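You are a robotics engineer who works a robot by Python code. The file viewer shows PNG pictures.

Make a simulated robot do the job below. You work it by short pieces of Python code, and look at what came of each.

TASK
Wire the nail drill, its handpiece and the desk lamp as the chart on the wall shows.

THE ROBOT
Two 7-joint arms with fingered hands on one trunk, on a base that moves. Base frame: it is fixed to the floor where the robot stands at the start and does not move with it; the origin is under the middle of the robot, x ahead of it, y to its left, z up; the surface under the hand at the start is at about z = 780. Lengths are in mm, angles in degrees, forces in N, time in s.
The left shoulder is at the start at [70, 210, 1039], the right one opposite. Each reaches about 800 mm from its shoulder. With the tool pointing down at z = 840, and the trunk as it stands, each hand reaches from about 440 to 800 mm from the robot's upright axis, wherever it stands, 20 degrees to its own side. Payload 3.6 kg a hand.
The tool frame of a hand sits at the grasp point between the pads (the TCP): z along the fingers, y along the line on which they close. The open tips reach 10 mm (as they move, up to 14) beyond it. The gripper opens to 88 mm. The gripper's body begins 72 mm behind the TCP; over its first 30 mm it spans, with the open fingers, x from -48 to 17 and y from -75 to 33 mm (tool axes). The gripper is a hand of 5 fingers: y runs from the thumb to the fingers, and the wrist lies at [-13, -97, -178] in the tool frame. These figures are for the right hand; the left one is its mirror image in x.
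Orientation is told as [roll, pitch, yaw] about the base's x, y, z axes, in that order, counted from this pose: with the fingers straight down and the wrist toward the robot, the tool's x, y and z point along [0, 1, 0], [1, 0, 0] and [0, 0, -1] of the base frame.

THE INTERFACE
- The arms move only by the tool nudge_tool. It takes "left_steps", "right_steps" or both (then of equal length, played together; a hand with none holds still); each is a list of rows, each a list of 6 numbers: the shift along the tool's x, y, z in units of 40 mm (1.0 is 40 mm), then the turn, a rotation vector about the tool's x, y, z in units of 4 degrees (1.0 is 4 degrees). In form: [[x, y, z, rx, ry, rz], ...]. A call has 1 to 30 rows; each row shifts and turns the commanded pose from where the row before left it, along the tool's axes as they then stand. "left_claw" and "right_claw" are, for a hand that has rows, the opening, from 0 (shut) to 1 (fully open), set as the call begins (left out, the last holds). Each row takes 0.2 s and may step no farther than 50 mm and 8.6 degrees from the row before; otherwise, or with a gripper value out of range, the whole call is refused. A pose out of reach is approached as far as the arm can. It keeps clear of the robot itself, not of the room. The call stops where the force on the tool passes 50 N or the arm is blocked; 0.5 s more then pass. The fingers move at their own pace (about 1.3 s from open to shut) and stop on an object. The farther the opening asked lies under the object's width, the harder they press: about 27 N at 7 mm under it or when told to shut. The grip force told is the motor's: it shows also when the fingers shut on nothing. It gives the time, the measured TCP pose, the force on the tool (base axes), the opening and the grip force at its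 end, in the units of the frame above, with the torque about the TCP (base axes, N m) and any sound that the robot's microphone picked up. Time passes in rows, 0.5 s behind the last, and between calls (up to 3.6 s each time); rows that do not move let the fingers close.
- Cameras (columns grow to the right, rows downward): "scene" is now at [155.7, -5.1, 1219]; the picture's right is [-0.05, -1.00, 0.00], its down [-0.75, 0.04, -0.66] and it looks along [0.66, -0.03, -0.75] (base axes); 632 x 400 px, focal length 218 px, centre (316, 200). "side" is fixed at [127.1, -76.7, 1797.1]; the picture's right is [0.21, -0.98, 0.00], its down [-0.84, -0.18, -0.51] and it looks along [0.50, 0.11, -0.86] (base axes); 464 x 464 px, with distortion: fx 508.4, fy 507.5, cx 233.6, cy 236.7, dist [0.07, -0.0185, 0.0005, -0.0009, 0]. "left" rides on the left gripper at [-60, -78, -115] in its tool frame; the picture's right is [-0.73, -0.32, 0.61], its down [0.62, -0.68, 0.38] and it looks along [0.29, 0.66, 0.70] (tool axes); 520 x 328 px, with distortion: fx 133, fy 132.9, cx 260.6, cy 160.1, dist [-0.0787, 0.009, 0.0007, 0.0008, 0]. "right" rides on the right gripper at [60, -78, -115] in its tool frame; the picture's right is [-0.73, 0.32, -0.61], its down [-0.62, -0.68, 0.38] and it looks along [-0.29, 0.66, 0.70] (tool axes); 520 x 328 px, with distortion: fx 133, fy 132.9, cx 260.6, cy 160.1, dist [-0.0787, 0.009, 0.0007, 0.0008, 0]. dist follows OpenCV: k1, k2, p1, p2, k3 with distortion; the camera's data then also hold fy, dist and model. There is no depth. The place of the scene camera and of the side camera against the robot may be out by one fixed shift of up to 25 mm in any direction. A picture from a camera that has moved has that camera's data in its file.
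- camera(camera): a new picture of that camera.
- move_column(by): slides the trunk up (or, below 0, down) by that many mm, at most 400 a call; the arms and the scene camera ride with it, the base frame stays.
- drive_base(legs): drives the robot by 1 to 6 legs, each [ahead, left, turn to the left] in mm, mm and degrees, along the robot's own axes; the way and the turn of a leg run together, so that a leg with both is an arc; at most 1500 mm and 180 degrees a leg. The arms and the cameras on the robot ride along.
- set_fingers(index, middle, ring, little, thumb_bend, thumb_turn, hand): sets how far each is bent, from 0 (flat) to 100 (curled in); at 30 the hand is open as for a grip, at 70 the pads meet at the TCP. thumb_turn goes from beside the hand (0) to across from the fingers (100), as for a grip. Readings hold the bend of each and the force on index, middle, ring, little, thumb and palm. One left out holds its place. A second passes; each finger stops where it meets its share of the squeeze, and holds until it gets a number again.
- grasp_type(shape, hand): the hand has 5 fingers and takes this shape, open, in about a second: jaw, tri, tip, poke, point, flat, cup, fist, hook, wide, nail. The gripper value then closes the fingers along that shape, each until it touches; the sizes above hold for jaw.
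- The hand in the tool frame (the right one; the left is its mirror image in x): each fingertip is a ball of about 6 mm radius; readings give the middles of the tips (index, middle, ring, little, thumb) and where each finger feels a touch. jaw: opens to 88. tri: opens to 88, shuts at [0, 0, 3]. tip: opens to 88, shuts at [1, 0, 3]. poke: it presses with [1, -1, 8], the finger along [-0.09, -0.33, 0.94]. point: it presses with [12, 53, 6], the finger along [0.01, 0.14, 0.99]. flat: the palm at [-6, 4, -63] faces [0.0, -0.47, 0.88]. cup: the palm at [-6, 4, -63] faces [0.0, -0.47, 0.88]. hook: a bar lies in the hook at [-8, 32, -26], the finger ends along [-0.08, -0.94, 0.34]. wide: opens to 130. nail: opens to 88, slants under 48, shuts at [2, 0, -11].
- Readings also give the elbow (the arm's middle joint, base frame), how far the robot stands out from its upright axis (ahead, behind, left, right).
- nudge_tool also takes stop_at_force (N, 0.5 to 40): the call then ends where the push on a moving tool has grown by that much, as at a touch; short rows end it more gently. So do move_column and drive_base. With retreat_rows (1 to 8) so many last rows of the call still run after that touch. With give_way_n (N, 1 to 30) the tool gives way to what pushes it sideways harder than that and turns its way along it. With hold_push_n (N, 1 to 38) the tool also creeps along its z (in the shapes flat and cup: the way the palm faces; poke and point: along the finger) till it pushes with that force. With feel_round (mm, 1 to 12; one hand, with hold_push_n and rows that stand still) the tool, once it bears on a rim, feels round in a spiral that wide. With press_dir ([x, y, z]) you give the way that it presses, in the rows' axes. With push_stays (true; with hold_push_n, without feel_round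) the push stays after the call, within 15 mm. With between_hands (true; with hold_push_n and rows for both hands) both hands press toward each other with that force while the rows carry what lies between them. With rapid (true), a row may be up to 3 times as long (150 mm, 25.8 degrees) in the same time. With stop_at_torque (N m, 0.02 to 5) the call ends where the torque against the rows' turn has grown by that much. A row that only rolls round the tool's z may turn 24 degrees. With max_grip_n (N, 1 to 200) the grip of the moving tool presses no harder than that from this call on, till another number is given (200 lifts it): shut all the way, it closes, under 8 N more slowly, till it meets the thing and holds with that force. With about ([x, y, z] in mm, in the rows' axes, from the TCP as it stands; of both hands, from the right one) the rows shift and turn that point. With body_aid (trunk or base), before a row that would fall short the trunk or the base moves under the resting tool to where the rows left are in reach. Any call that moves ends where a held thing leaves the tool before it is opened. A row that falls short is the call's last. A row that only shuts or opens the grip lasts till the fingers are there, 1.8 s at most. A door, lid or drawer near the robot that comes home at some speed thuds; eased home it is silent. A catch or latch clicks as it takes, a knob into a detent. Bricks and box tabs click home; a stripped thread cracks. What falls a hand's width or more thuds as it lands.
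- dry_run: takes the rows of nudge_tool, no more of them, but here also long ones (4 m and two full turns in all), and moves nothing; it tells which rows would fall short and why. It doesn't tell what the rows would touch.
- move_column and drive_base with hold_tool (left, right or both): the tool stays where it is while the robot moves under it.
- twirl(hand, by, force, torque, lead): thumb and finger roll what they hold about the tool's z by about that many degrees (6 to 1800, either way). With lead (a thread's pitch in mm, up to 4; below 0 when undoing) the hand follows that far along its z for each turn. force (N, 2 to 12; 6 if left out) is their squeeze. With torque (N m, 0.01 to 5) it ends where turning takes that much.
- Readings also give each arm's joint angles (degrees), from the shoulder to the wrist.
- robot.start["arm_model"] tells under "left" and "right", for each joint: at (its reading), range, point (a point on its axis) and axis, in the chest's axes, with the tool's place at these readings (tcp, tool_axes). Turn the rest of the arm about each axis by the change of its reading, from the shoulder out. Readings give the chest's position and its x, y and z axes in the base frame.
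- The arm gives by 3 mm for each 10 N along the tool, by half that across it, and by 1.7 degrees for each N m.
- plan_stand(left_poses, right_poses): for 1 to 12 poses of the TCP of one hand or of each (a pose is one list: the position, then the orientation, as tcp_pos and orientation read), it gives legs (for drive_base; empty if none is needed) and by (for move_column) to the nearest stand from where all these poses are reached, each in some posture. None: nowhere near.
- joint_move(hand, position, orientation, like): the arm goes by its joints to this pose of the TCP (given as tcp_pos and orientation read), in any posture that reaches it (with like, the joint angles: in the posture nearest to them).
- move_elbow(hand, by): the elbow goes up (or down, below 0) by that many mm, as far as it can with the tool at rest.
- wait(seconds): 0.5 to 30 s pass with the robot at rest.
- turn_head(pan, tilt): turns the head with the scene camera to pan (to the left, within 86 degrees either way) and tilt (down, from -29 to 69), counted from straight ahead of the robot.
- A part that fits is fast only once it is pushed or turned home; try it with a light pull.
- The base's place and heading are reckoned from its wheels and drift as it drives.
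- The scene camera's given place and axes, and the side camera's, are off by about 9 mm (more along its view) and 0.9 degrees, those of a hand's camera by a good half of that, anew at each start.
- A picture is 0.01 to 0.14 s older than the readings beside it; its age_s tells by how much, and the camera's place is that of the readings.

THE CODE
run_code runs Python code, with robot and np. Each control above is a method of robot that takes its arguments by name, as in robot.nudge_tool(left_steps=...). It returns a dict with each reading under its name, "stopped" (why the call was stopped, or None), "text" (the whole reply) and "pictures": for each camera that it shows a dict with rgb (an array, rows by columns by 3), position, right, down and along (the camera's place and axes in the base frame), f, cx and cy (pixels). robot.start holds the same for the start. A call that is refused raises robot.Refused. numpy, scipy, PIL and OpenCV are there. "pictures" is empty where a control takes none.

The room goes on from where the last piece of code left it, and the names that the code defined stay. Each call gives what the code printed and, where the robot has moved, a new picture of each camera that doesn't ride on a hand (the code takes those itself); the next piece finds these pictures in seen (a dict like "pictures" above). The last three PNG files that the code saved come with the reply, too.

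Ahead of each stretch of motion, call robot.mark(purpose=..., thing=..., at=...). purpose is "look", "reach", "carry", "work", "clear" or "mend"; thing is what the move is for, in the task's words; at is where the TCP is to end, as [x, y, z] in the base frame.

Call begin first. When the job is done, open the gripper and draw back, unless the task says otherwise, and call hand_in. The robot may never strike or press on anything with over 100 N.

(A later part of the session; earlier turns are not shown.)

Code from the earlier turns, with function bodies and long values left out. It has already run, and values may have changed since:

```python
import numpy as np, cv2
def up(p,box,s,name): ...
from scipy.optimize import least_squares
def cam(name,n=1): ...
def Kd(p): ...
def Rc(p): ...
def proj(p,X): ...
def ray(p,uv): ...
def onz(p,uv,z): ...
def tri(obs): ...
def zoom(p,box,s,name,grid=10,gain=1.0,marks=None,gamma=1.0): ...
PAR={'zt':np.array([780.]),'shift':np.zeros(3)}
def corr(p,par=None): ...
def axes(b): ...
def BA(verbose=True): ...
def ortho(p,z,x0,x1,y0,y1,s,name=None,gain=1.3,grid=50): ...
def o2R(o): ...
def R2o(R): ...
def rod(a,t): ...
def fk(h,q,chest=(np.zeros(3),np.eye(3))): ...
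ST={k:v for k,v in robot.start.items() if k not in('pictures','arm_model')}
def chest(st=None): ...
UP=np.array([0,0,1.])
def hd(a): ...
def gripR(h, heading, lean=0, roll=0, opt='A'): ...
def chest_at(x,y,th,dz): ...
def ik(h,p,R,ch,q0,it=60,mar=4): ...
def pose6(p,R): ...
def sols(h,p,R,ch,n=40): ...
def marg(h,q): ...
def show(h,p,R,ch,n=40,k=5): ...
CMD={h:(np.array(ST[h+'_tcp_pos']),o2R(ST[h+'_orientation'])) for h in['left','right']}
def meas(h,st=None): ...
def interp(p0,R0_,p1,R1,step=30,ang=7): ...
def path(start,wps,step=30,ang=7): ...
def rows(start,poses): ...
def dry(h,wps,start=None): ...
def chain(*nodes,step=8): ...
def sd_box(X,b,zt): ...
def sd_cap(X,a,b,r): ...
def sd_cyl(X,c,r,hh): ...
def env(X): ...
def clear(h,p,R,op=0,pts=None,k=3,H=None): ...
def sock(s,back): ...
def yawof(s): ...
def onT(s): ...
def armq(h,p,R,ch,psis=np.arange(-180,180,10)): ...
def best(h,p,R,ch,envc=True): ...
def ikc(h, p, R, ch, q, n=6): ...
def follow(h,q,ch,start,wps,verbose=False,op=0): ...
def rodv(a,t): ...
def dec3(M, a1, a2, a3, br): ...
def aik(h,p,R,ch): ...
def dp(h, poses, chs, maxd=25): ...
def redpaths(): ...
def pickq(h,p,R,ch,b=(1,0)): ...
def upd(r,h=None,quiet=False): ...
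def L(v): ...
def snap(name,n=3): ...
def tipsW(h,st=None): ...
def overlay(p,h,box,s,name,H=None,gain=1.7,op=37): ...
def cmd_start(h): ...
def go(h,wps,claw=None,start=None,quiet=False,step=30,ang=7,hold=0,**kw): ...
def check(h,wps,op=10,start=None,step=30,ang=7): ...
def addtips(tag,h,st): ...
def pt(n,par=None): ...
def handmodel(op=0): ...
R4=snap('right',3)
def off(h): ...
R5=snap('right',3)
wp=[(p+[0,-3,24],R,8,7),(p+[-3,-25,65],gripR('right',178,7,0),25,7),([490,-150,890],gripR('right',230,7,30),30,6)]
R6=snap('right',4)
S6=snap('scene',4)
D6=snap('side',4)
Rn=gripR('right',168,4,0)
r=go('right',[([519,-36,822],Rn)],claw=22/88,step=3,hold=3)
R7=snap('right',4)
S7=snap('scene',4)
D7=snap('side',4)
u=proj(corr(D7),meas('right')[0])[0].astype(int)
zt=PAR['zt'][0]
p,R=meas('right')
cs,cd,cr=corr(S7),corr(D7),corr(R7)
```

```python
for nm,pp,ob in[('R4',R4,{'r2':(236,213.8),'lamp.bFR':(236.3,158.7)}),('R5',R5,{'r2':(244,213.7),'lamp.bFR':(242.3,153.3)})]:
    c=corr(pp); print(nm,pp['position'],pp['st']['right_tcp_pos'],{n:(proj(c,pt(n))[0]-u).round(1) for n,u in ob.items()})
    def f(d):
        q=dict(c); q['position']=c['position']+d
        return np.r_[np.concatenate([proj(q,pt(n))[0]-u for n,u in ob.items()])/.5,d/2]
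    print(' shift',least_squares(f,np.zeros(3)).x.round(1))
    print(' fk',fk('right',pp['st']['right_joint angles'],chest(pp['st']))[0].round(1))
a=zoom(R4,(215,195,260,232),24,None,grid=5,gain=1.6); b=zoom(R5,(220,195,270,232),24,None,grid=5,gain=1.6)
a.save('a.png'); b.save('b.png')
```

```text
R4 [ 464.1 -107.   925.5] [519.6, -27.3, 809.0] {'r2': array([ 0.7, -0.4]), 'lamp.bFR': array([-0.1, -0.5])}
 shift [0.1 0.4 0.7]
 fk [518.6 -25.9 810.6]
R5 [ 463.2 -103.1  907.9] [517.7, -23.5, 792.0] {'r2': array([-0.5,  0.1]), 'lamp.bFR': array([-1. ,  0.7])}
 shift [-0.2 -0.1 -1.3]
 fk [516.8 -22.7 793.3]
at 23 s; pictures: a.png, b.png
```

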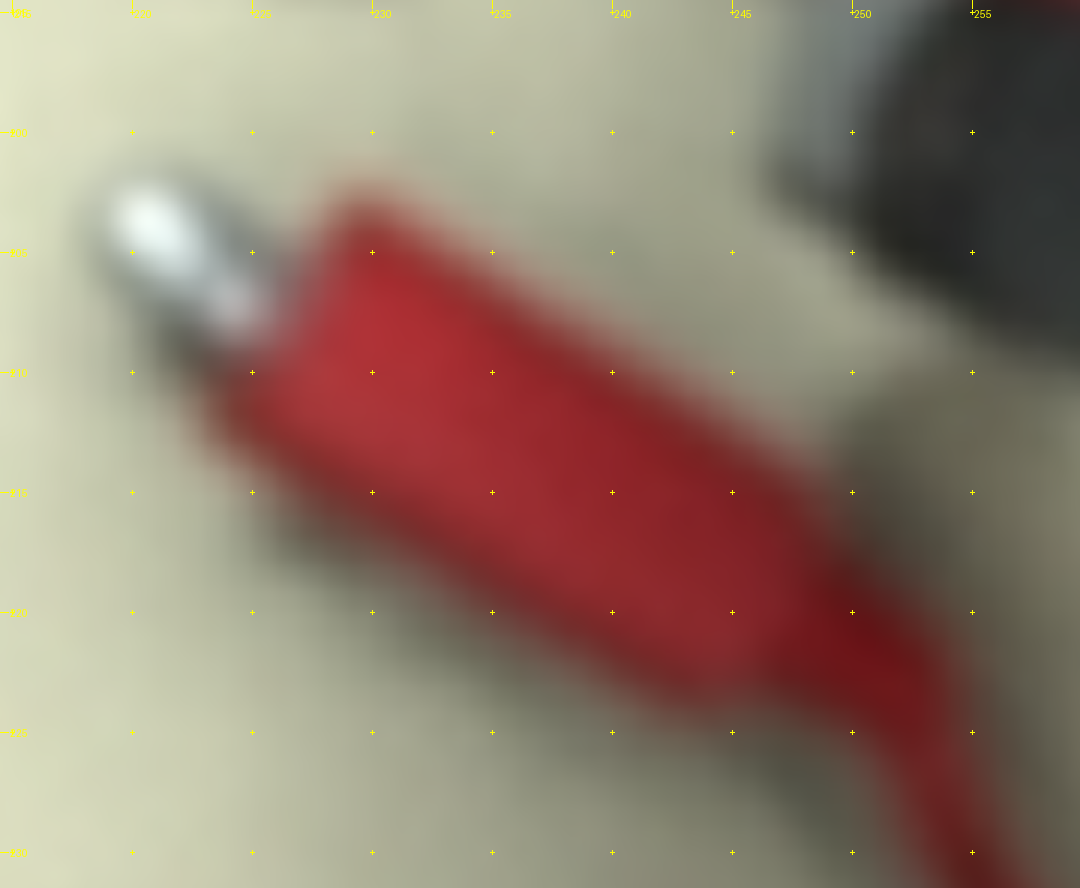

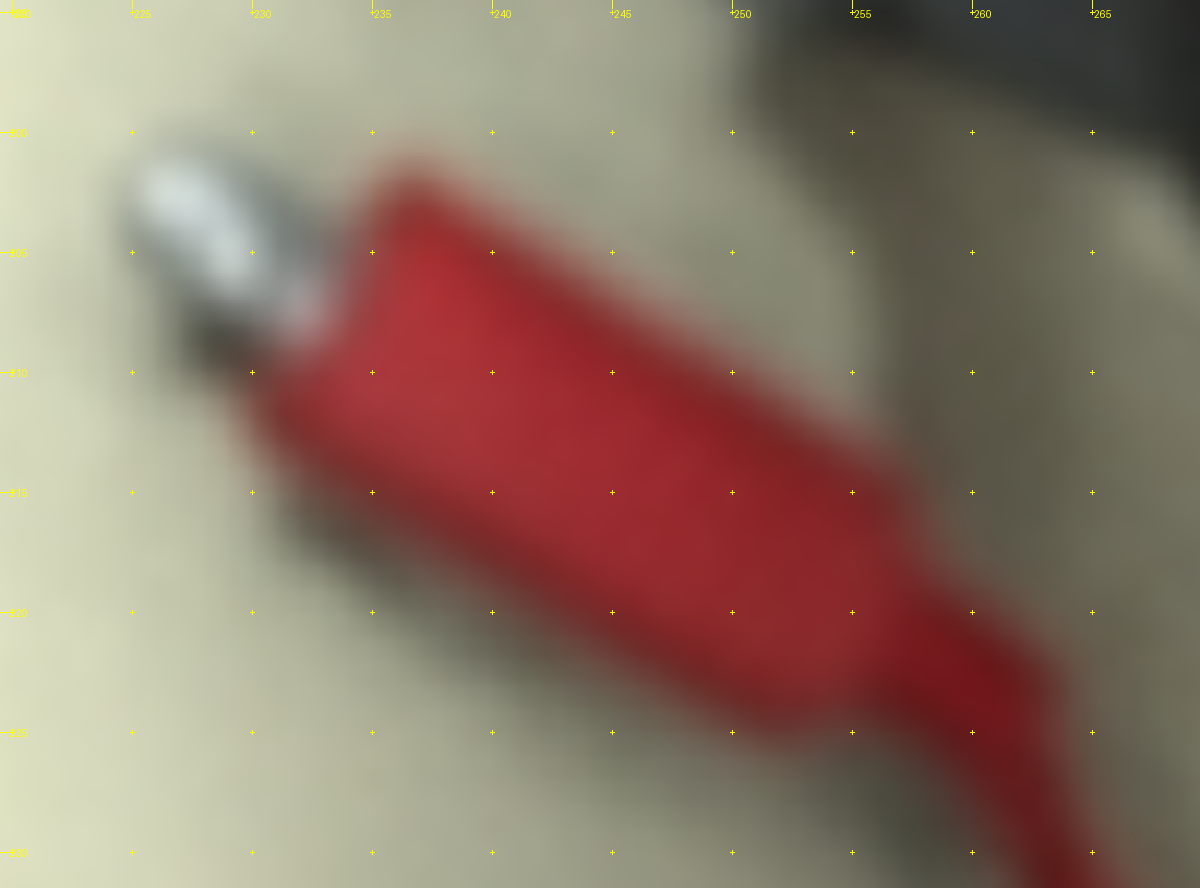

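```python
PIN={'right':np.array([1.3,0,-11.3]),'left':np.array([-1.3,0,-11.3])}
def at(h,P,R): return (np.array(P,float)-R@PIN[h],R)
def nailmodel(op=0):
    H={'index':chain((10,22,-62,9),(2,39+op*.7,-32,7),(1,26.5+op,-16.6,6),(1,12+op,-11,5.5)),'middle':chain((-5,24,-64,9),(-6,28,-28,7),(-6,4,-27,6),(-7,-2,-40,6)),
    'ring':chain((-21,22,-62,8),(-21,17,-28,7),(-21,-3,-31,6),(-20,-7,-46,6)),'little':chain((-38,14,-66,8),(-35,10,-36,7),(-31,-5,-39,6),(-30,-7,-53,6)),
    'thumb':chain((3,-22,-80,13),(-3,-35-op*.5,-47,10),(-1,-29-op,-13.5,8),(1,-12-op,-12,6.5)),
    'palm':sum([chain((x,y,-68,13),(x2,-35,-105,17)) for x,y,x2 in((6,17,-2),(-12,19,-13),(-33,10,-26))],[]),
    'flange':chain((-13,-58,-126,32),(-13,-75,-148,35)),'wrist':[np.array((-13,-97,-178,47.))],
    'cam':chain((64,-86,-127,19),(64,-86,-127.1,19))+chain((55,-82,-130,8),(20,-70,-135,8))}
    return H
trimodel=handmodel; handmodel=nailmodel
Rg=gripR('right',172.3,0,0); g=np.array([511.9,-58.6,786.2]); rt=hd(172.3+90)
robot.mark(purpose='reach',thing='red cable plug',at=L(at('right',g,Rg)[0]))
wp=[at('right',g+rt*4+UP*18,Rg)+(14,7),at('right',g+rt*4+UP*6,Rg)+(6,7)]
check('right',wp,op=5)
r=go('right',wp,hold=1); print(tipsW('right').round(1)[[0,4]],r['right_finger forces'])
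R8=snap('right',3); S8=snap('scene',3)
overlay(R8,'right',(220,140,320,230),13,'a.png',gain=1.5)
u=proj(corr(S8),meas('right')[0])[0].astype(int); overlay(S8,'right',(u[0]-35,u[1]-35,u[0]+35,u[1]+25),18,'b.png',gain=1.6)
```

```text
5 rows; clearance ((16, 'lamp', 'index'), [517.0, -45.0, 812.0])
every row is in reach
right fingertips at the last pose, as now bent (base frame): [[511.0, -46.0, 792.0], [518.0, -67.0, 821.0], [531.0, -72.0, 827.0], [540.0, -74.0, 833.0], [508.0, -81.0, 793.0]]
t 23.9 stopped: None
  right [511.2, -63.6, 782.1] [0.1, -0.3, 82.2] F [0.5, -0.4, 1.9] T [0.05, -0.01, -0.02] open 23.2 grip 0.1 q [78.0, 35.0, -105.0, 86.0, -72.0, 37.0, 134.0]
  > right joints allow a turn about the tool's z of: [10.0, -60.0]
[[512.1 -47.2 793.4]
 [507.2 -80.8 793.8]] [2.6, 0.1, 0.0, 0.0, 0.0, 0.0]
at 24 s; pictures: scene, side, a.png, b.png
```

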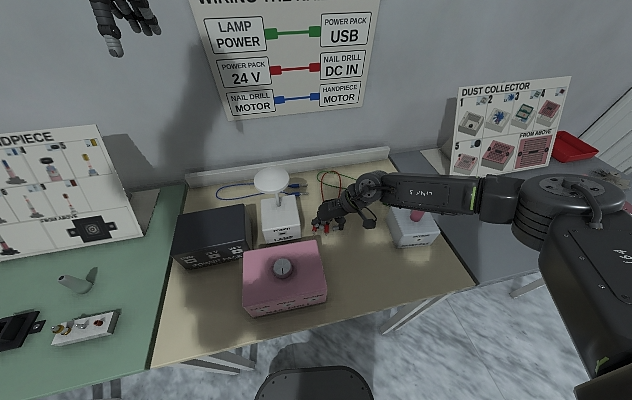

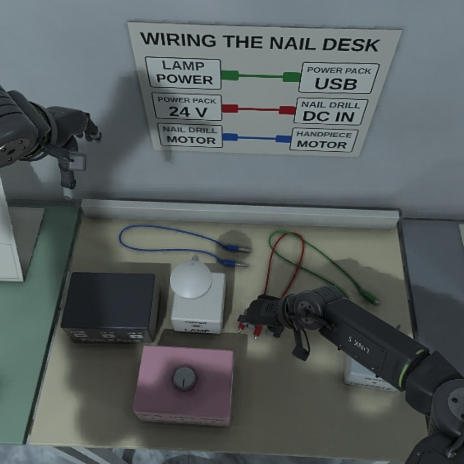

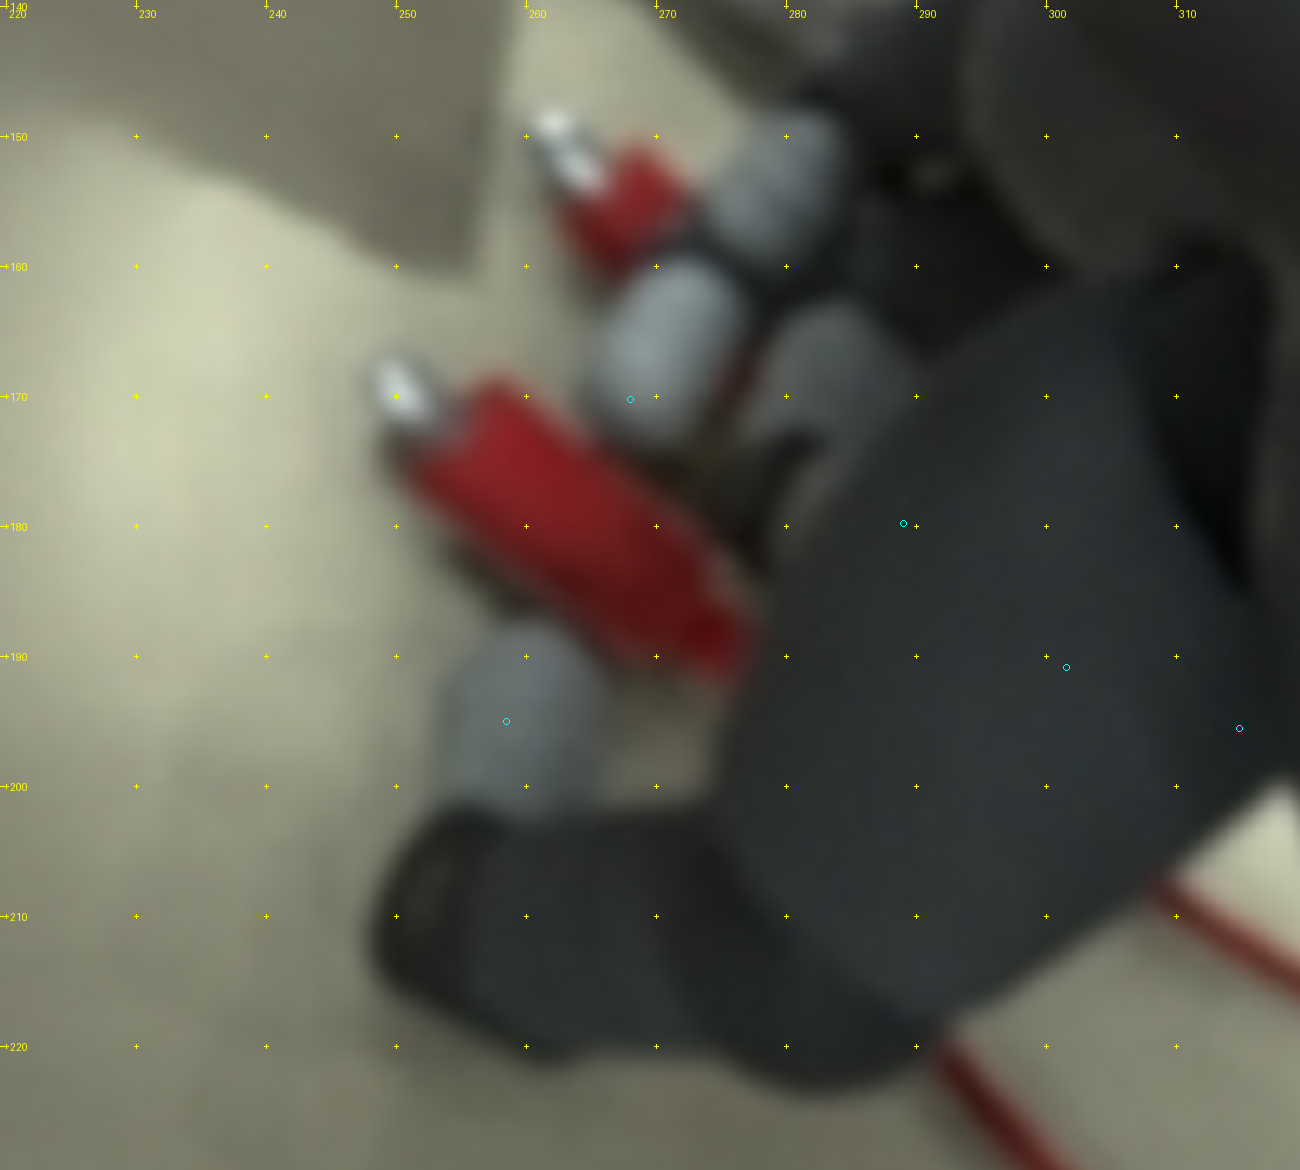

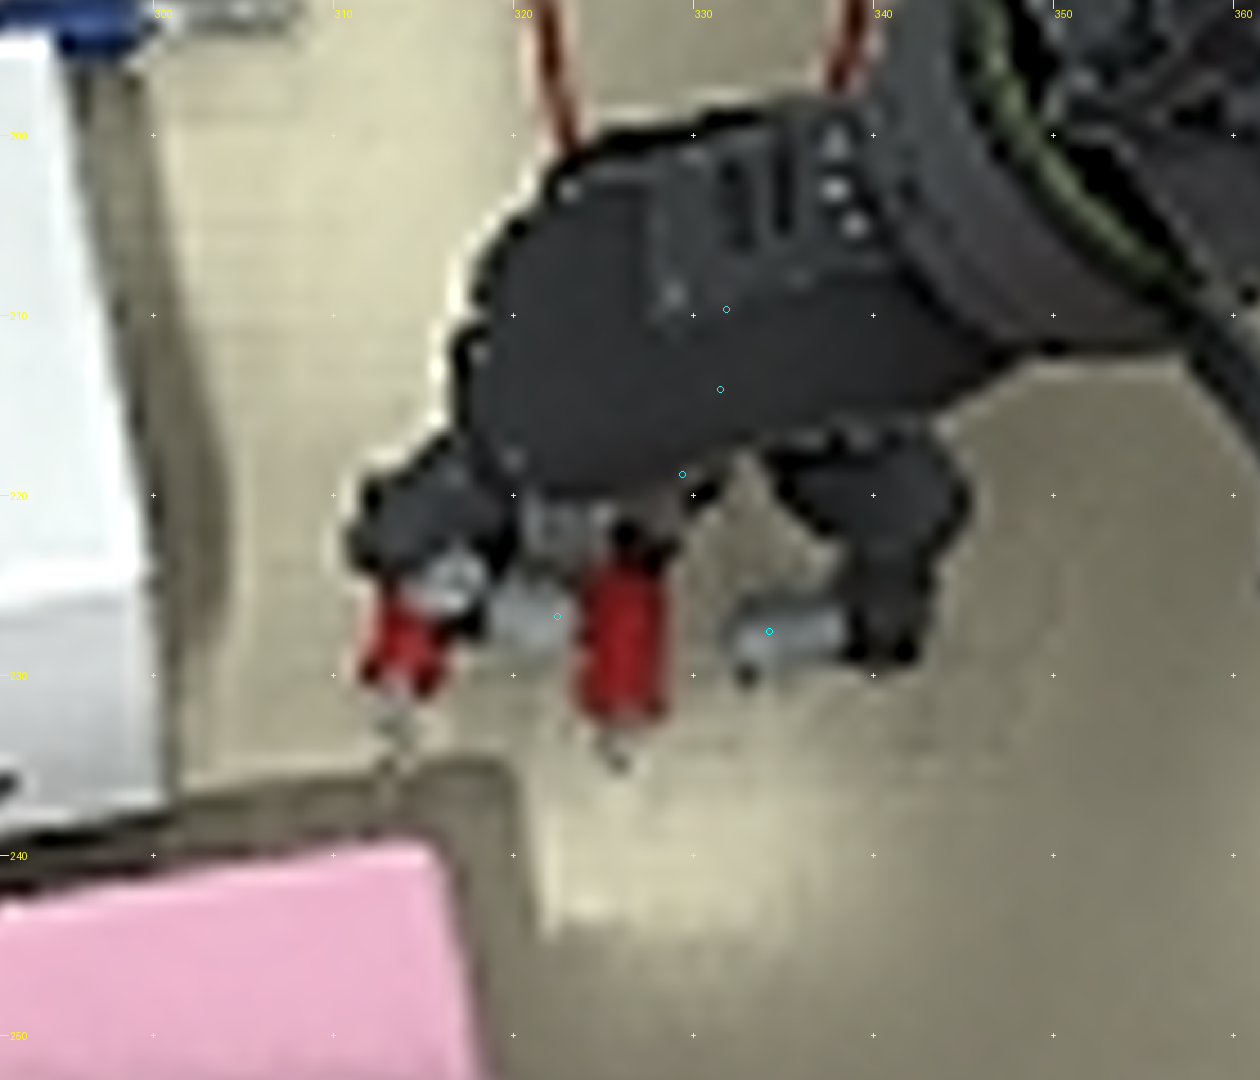

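```python
print([l for l in r['text'].split('\n') if 'touch' in l], r.get('right_touch'))
p,R=meas('right'); print(p+R@np.array(r['right_touch'][0]))
```

```text
['right_touch: [[-1.2, 33.6, -13.4], -, -, -, -]'] [[-1.2, 33.6, -13.4], None, None, None, None]
[516.96252678 -30.54686315 795.67362993]
at 24 s; pictures: none, as the robot has not moved
```

```python
p,R=CMD['right']
r=go('right',[(p+rt*5-UP*0.5,R,3,7),(p+rt*9.5-UP*3.5,R,3,7)],hold=0)
print(tipsW('right').round(1)[[0,4]],r['right_finger forces'],r.get('right_touch'))
r=upd(robot.nudge_tool(right_steps=[[0]*6]*6,hold_push_n=3),'right'); CMD['right']=meas('right')
print(tipsW('right').round(1)[[0,4]],r['right_finger forces'],r.get('right_touch'))
R9=snap('right',2); overlay(R9,'right',(220,140,320,230),13,'a.png',gain=1.5)
```

```text
t 25.4 stopped: None
  right [510.1, -70.8, 778.9] [0.2, -0.1, 82.1] F [-0.4, -0.7, 0.0] T [0.01, 0.01, -0.01] open 22.0 grip 0.0 q [77.0, 36.0, -105.0, 86.0, -71.0, 37.0, 133.0]
  > right joints allow a turn about the tool's z of: [10.0, -70.0]
[[510.1 -53.1 788.8]
 [506.  -87.9 790.7]] [0.1, 0.0, 0.0, 0.0, 0.1, 0.1] None
t 27.0 stopped: None
  right [509.9, -72.0, 774.7] [0.2, -0.1, 82.1] F [-0.1, -0.3, 3.0] T [0.01, 0.02, 0.01] open 23.1 grip 0.0 q [76.0, 36.0, -105.0, 86.0, -71.0, 37.0, 133.0]
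  > right joints allow a turn about the tool's z of: [10.0, -70.0]
[[510.7 -54.4 785.7]
 [505.8 -89.1 786.5]] [2.3, 0.0, 0.0, 0.1, 0.8, 0.0] [[5.0, 13.8, -5.5], None, None, None, [0.2, -16.1, -5.1]]
at 27 s; pictures: scene, side, a.png
```

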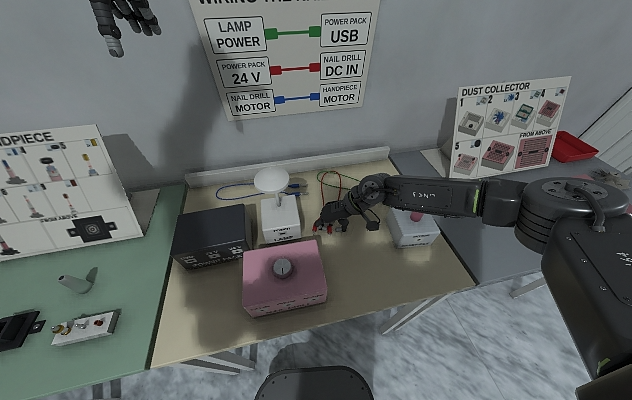

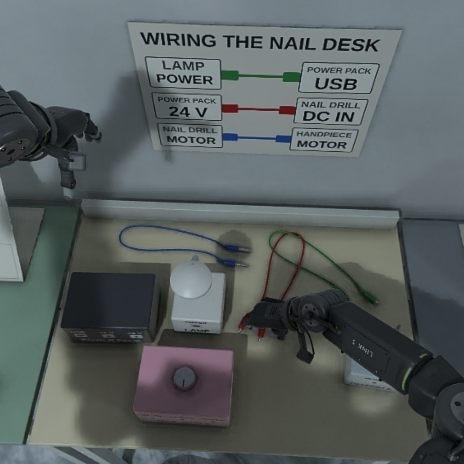

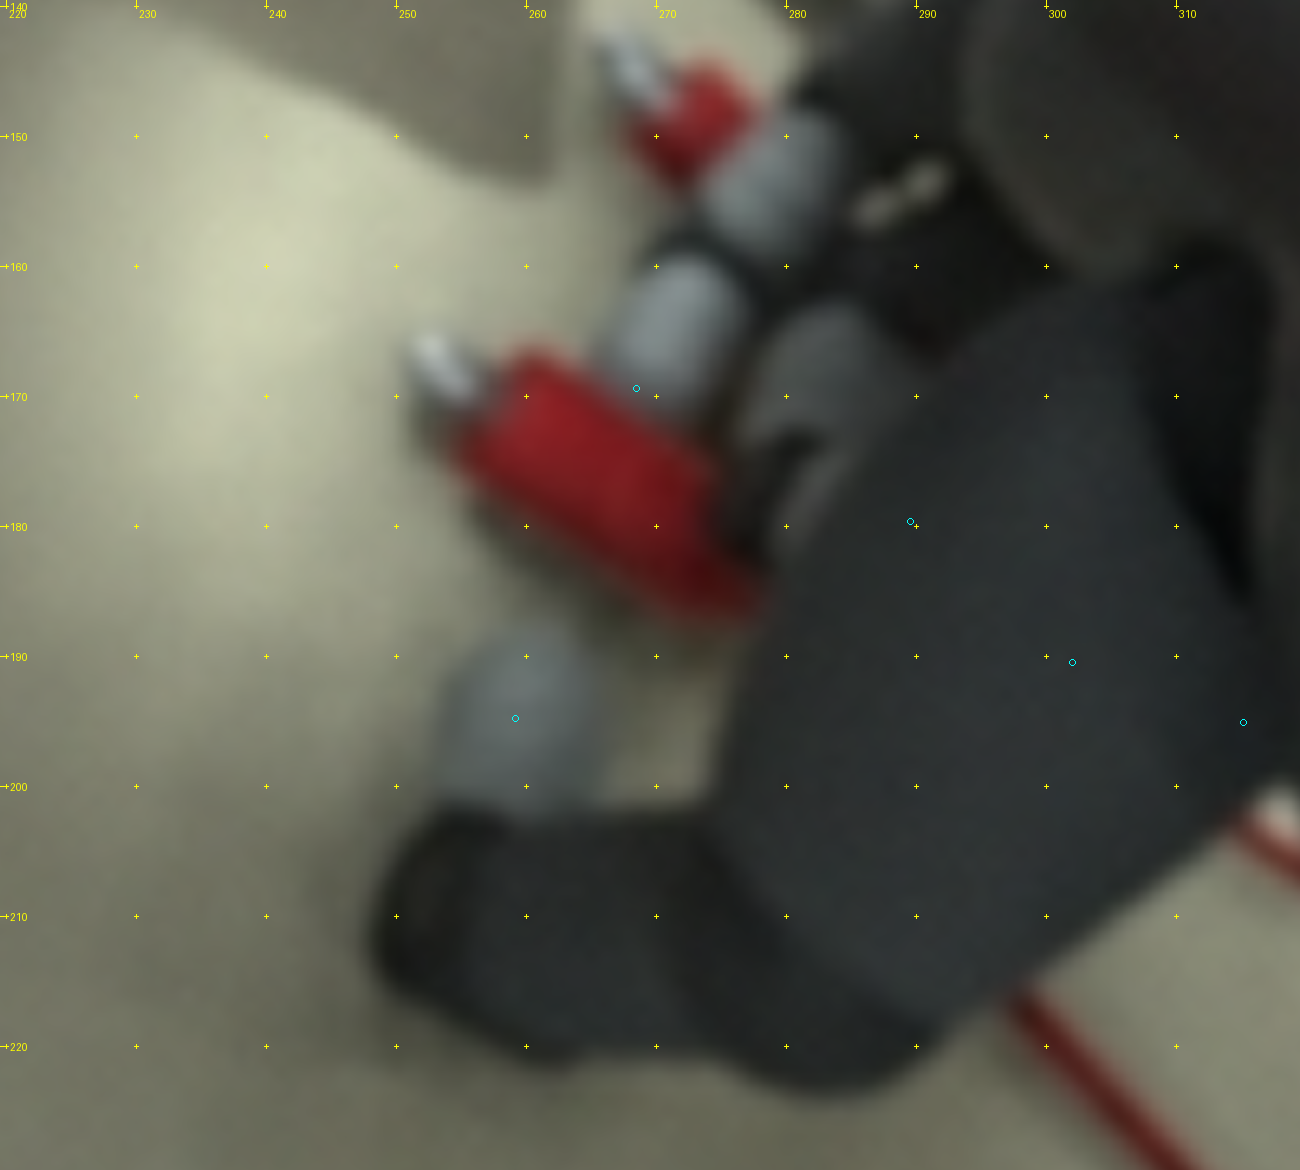

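```python
def fing(h):
    print('  tips',np.array(ST[h+'_fingertips'])[[0,4]].tolist(),'ff',ST[h+'_finger forces'],'touch',last.get(h+'_touch'))
_upd=upd
def upd(r,h=None,quiet=False):
    global last; last=r; return _upd(r,h,quiet)
r=upd(robot.nudge_tool(right_steps=[[0]*6]*8,right_claw=0.0,max_grip_n=5,hold_push_n=3),'right'); CMD['right']=meas('right'); fing('right')
R10=snap('right',2); overlay(R10,'right',(230,145,300,215),16,'a.png',gain=1.5)
if ST['right_opening']>3:
    p,R=CMD['right']; robot.mark(purpose='carry',thing='red cable plug',at=[400,-140,775])
    r=go('right',[(p+UP*24,R)],step=8); fing('right')
    R11=snap('right',3); overlay(R11,'right',(230,145,300,215),16,'b.png',gain=1.5)
    S11=snap('scene',3); u=proj(corr(S11),meas('right')[0])[0].astype(int); overlay(S11,'right',(u[0]-30,u[1]-30,u[0]+30,u[1]+20),18,'c.png',gain=1.6)
```

```text
t 29.0 stopped: None
  right [509.8, -71.9, 774.4] [0.2, -0.1, 82.1] F [0.0, -0.6, 5.0] T [0.03, -0.02, -0.04] open 10.0 grip 5.2 q [76.0, 36.0, -105.0, 86.0, -71.0, 37.0, 133.0]
  > right joints allow a turn about the tool's z of: [10.0, -70.0]
  tips [[3.9, 9.4, -11.5], [2.3, -11.7, -12.7]] ff [6.4, 0.0, 0.1, 0.1, 5.6, 0.1] touch [[3.1, 6.8, -9.0], None, None, None, [1.8, -7.7, -10.3]]
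t 30.2 stopped: None
  right [510.6, -71.5, 798.7] [0.2, 0.0, 82.1] F [0.1, 0.7, -0.8] T [0.04, -0.02, -0.03] open 8.6 grip 4.4 q [79.0, 37.0, -105.0, 89.0, -72.0, 38.0, 136.0]
  > right joints allow a turn about the tool's z of: [10.0, -70.0]
  tips [[3.9, 9.4, -11.5], [2.3, -11.7, -12.7]] ff [3.8, 0.0, 0.1, 0.0, 3.9, 0.0] touch [[2.3, 4.9, -12.0], None, None, None, [2.5, -8.0, -11.2]]
at 30 s; pictures: scene, side, a.png, b.png, c.png
```

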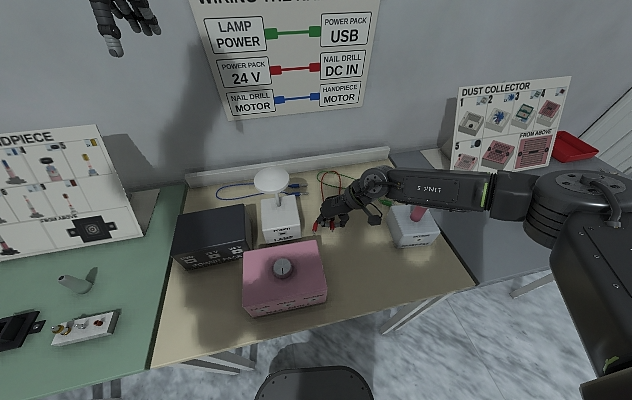

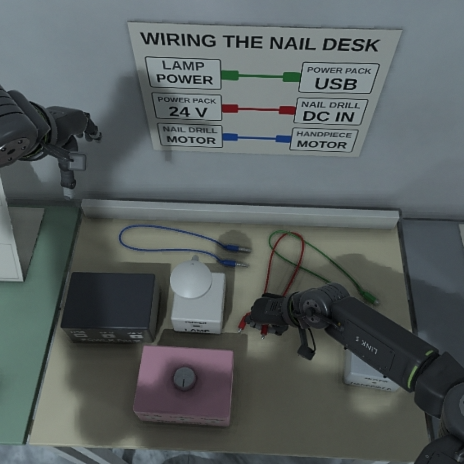

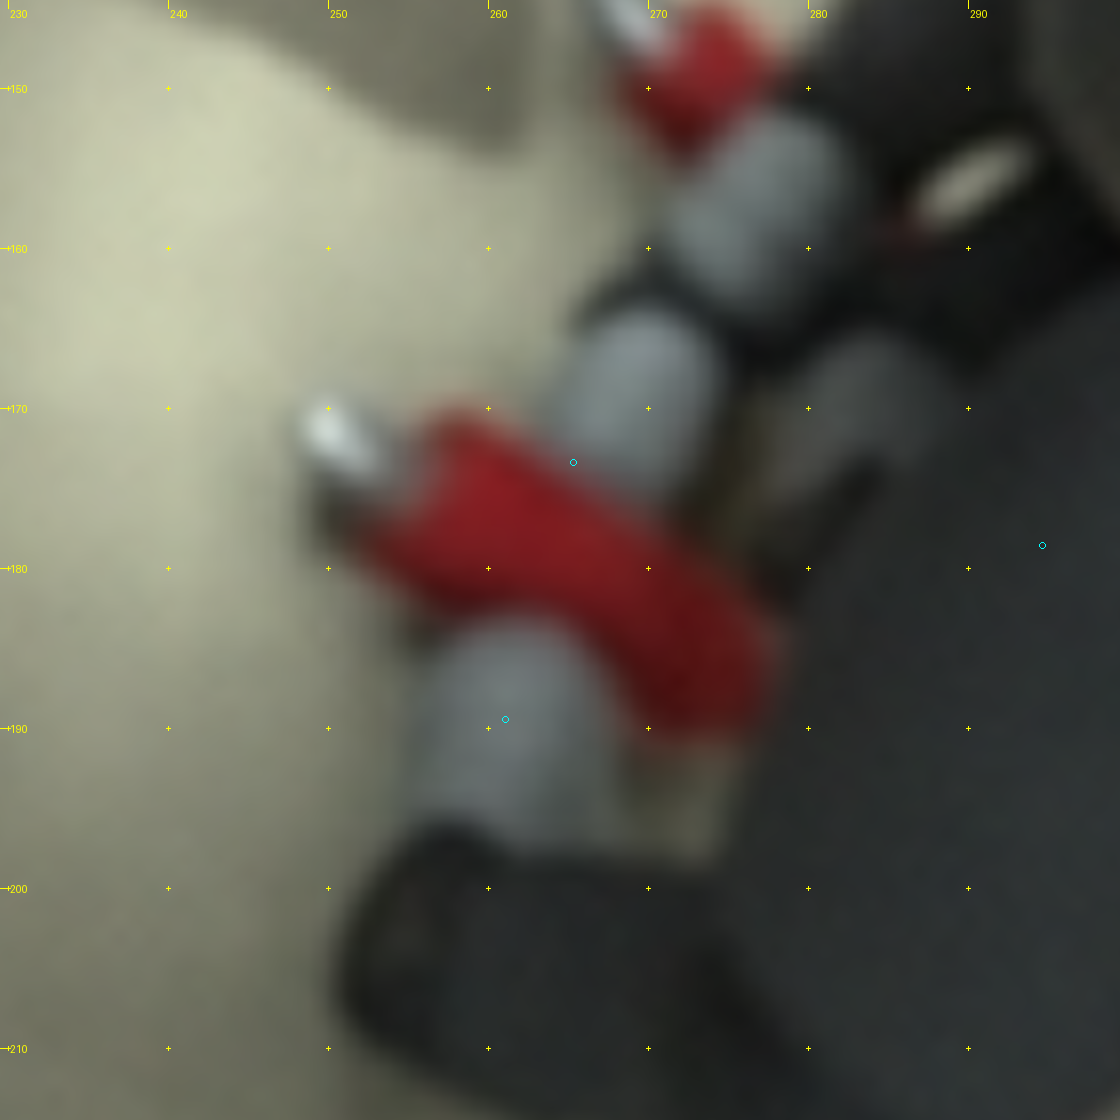

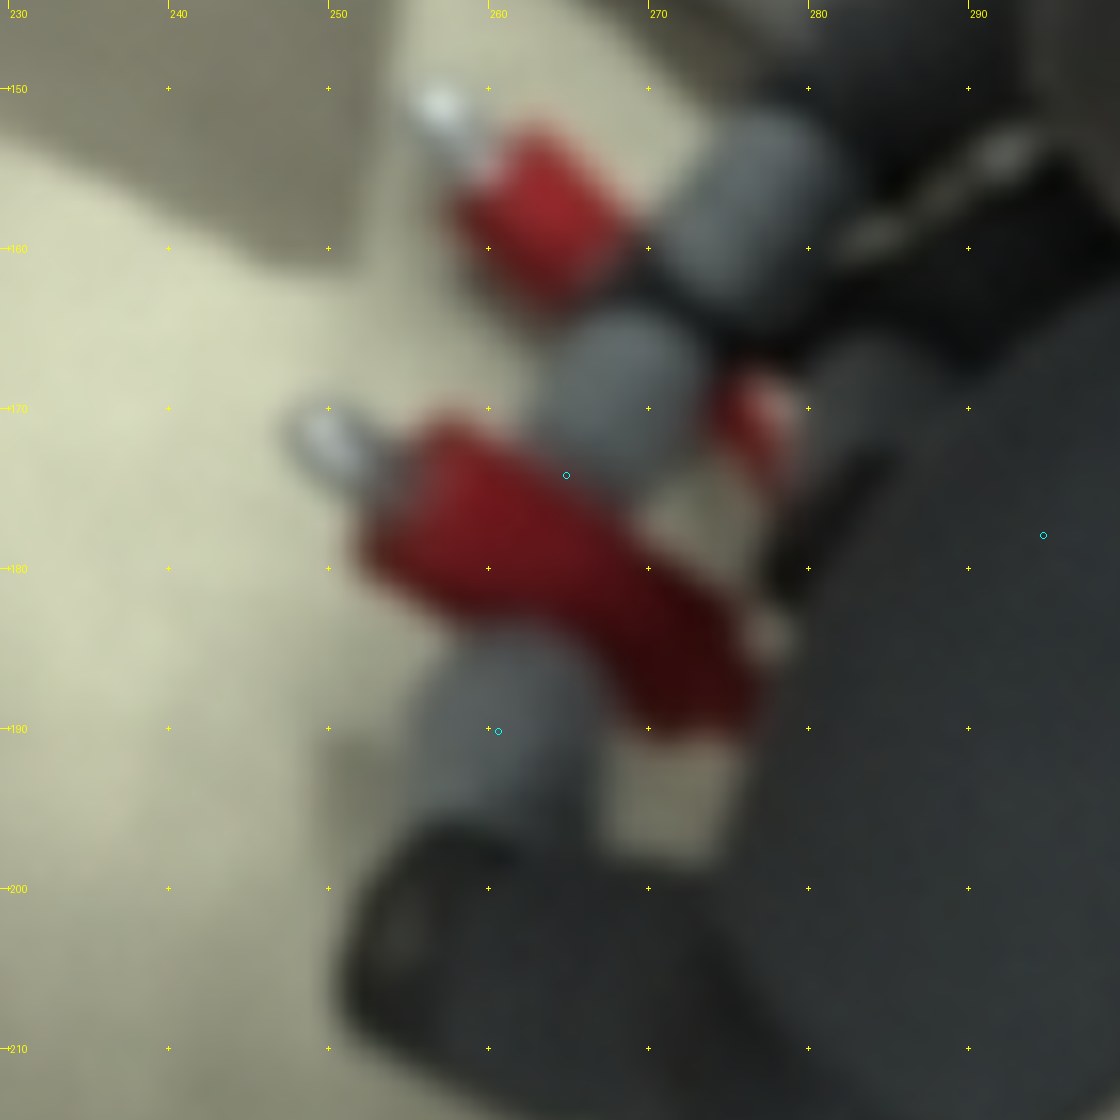

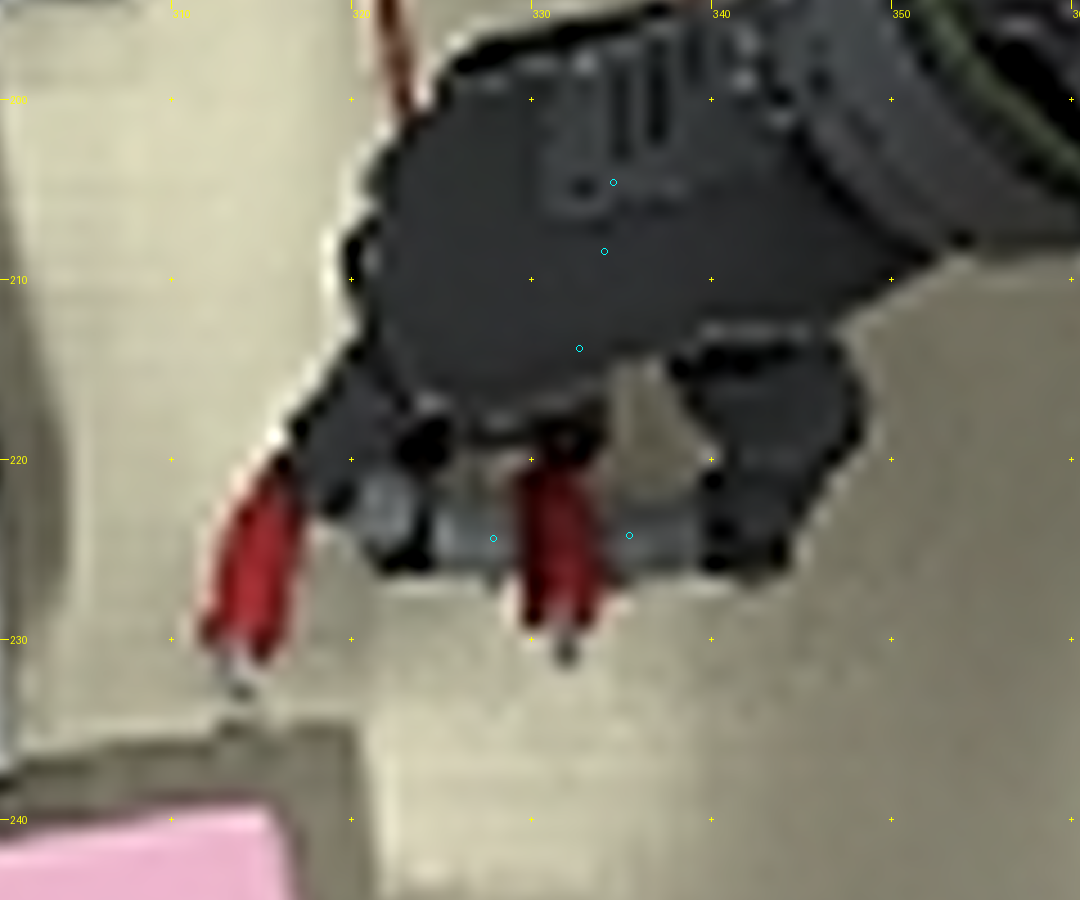

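```python
P2=np.array([405,-140,786.]); 
for stand in[(-30,-300,0,130),(0,-300,0,100),(-30,-250,0,100)]:
    c=chest_at(*stand)
    for hh in(190,205):
        pp,RR=at('left',P2,gripR('left',hh,0)); Q,mg,E=aik('left',pp,RR,c); print(stand,hh,mg.max(-1).round(0).tolist(),clear('left',pp,RR,5,k=2))
Rp=gripR('right',203,0,0)
wp=[at('right',[470,-105,815],gripR('right',185,0,0)),at('right',P2+UP*14,Rp)]
check('right',wp,op=0,step=25,ang=6); print(clear('right',*at('right',P2,Rp),5))
```

```text
(-30, -300, 0, 130) 190 [[-8.0, -8.0], [40.0, 43.0]] [(26, 'drill', 'cam'), (61, 'head', 'wrist')]
(-30, -300, 0, 130) 205 [[-7.0, -7.0], [22.0, 37.0]] [(30, 'drill', 'flange'), (60, 'knob', 'wrist')]
(0, -300, 0, 100) 190 [[-2.0, -2.0], [32.0, 32.0]] [(26, 'drill', 'cam'), (61, 'head', 'wrist')]
(0, -300, 0, 100) 205 [[-2.0, -2.0], [18.0, 27.0]] [(30, 'drill', 'flange'), (60, 'knob', 'wrist')]
(-30, -250, 0, 100) 190 [[-6.0, -6.0], [27.0, 38.0]] [(26, 'drill', 'cam'), (61, 'head', 'wrist')]
(-30, -250, 0, 100) 205 [[-6.0, -6.0], [14.0, 33.0]] [(30, 'drill', 'flange'), (60, 'knob', 'wrist')]
7 rows; clearance ((23, 'piece', 'wrist'), [406.0, -139.0, 789.0])
every row is in reach
right fingertips at the last pose, as now bent (base frame): [[400.0, -133.0, 798.0], [413.0, -140.0, 835.0], [427.0, -136.0, 841.0], [437.0, -133.0, 845.0], [409.0, -152.0, 799.0]]
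[(18, 'piece', 'wrist'), (47, 'hp', 'flange'), (65, 'drill', 'index')]
at 30 s; pictures: scene, side
```

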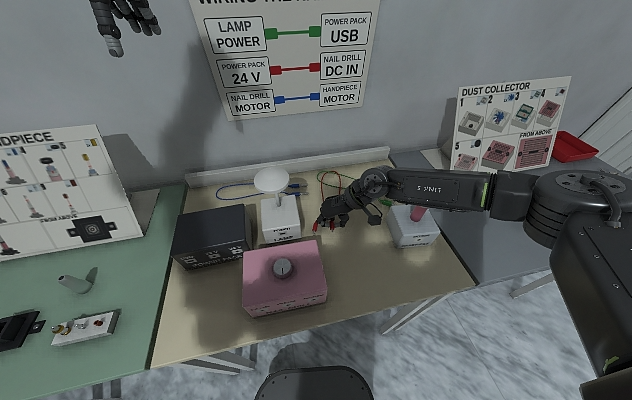

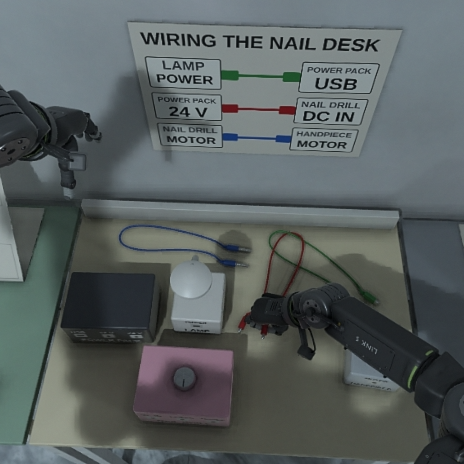

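```python
def sim(h,wps,op=0,start=None,q=None,ch=None,step=25,ang=6,verbose=False):
    start=CMD[h] if start is None else start; q=np.array(ST[h+'_joint angles']) if q is None else q; ch=chest() if ch is None else ch
    cl=(999,); wm=(99,)
    for p,R in path(start,wps,step,ang):
        q,ok=ik(h,p,R,ch,q,mar=2); pts=fk(h,q,ch)[2]; c=clear(h,p,R,op,pts,1)[0]+(p.round(0).tolist(),); m=(round(marg(h,q)) if ok else -1,q.round(0).tolist())
        cl=min(cl,c); wm=min(wm,m)
        if verbose: print(c,m)
    print('sim clearance',cl,'margin',wm,'end',q.round(0)); return q
P2=np.array([398,-138,786.]); Rp=gripR('right',187,0,0)
wp=[at('right',[455,-88,815],gripR('right',178,0,0)),at('right',P2+UP*12,Rp)]
sim('right',wp+[at('right',P2,Rp)],verbose=True)
```

```text
(23, 'piece', 'forearm', [492.0, -77.0, 800.0]) (37, [80.0, 39.0, -105.0, 92.0, -72.0, 38.0, 135.0])
(28, 'piece', 'forearm', [474.0, -83.0, 802.0]) (37, [80.0, 42.0, -106.0, 97.0, -73.0, 38.0, 135.0])
(30, 'drill', 'index', [456.0, -88.0, 804.0]) (37, [80.0, 44.0, -107.0, 101.0, -74.0, 38.0, 135.0])
(33, 'piece', 'forearm', [442.0, -100.0, 799.0]) (40, [80.0, 47.0, -107.0, 103.0, -74.0, 39.0, 131.0])
(34, 'piece', 'forearm', [428.0, -113.0, 795.0]) (39, [79.0, 49.0, -107.0, 105.0, -74.0, 39.0, 128.0])
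(36, 'piece', 'forearm', [414.0, -125.0, 791.0]) (37, [78.0, 52.0, -107.0, 107.0, -73.0, 40.0, 124.0])
(34, 'piece', 'wrist', [399.0, -138.0, 787.0]) (35, [77.0, 55.0, -108.0, 109.0, -73.0, 41.0, 121.0])
(31, 'piece', 'wrist', [399.0, -138.0, 775.0]) (37, [76.0, 54.0, -108.0, 107.0, -73.0, 40.0, 120.0])
sim clearance (23, 'piece', 'forearm', [492.0, -77.0, 800.0]) margin (35, [77.0, 55.0, -108.0, 109.0, -73.0, 41.0, 121.0]) end [  76.   54. -108.  107.  -73.   40.  120.]
at 30 s; pictures: none, as the robot has not moved
```

```python
robot.mark(purpose='carry',thing='red cable plug',at=L(at('right',P2,Rp)[0]))
r=go('right',wp+[at('right',P2+UP*1,Rp)+(4,7)],step=25,ang=6); fing('right')
if not r['stopped']:
    r=go('right',[CMD['right']],claw=22/88,hold=1); fing('right')
    R1g=gripR('right',166,5,0); g1r=np.array([523.7,-27.1,786])
    robot.mark(purpose='reach',thing='red cable plug',at=L(at('right',g1r,R1g)[0]))
    wp=[at('right',P2+UP*25,Rp)+(13,7),at('right',[470,-85,830],gripR('right',175,2,0)),at('right',g1r+[-2,-8,25],R1g)]
    sim('right',wp,op=5)
    r=go('right',wp,hold=1)
    R12=snap('right',4); S12=snap('scene',3); D12=snap('side',3)
    overlay(R12,'right',(220,140,320,230),13,'a.png',gain=1.5)
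    u=proj(corr(S12),meas('right')[0])[0].astype(int); overlay(S12,'right',(u[0]-35,u[1]-25,u[0]+65,u[1]+65),12,'b.png',gain=1.6)
    u=proj(corr(D12),meas('right')[0])[0].astype(int); overlay(D12,'right',(u[0]-35,u[1]-25,u[0]+35,u[1]+25),18,'c.png',gain=1.8)
```

```text
t 33.1 stopped: None
  right [400.2, -137.6, 775.7] [-0.2, 0.3, 97.3] F [1.0, -0.9, 3.0] T [0.02, 0.02, 0.0] open 8.7 grip 4.7 q [76.0, 54.0, -107.0, 108.0, -74.0, 40.0, 120.0]
  > right joints allow a turn about the tool's z of: [30.0, -260.0]
  tips [[3.9, 9.4, -11.5], [1.4, -13.4, -12.1]] ff [6.7, 0.0, 0.1, 0.1, 5.7, 0.0] touch [[3.5, 6.9, -9.3], None, None, None, [0.7, -8.2, -10.7]]
t 35.0 stopped: None
  right [400.1, -137.8, 774.4] [-0.2, 0.3, 97.3] F [0.2, -0.4, 2.3] T [-0.02, 0.0, 0.01] open 21.0 grip 0.2 q [76.0, 54.0, -107.0, 108.0, -74.0, 40.0, 120.0]
  > right joints allow a turn about the tool's z of: [30.0, -260.0]
  tips [[2.6, 13.9, -13.0], [0.9, -15.5, -13.3]] ff [0.5, 0.0, 0.0, 0.0, 1.5, 0.0] touch [[5.1, 11.7, -5.7], None, None, None, [0.8, -15.4, -5.9]]
sim clearance (9, 'lamp', 'index', [522.0, -35.0, 800.0]) margin (29, [79.0, 30.0, -104.0, 82.0, -70.0, 39.0, 143.0]) end [  79.   30. -104.   82.  -70.   39.  143.]
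t 37.6 stopped: None
  right [521.7, -34.3, 797.1] [4.7, 0.1, 76.2] F [0.0, -0.6, 0.1] T [-0.02, 0.04, 0.03] open 22.6 grip 0.1 q [79.0, 30.0, -105.0, 83.0, -70.0, 38.0, 144.0]
  > right joints allow a turn about the tool's z of: [10.0, -50.0]
at 38 s; pictures: scene, side, a.png, b.png, c.png
```

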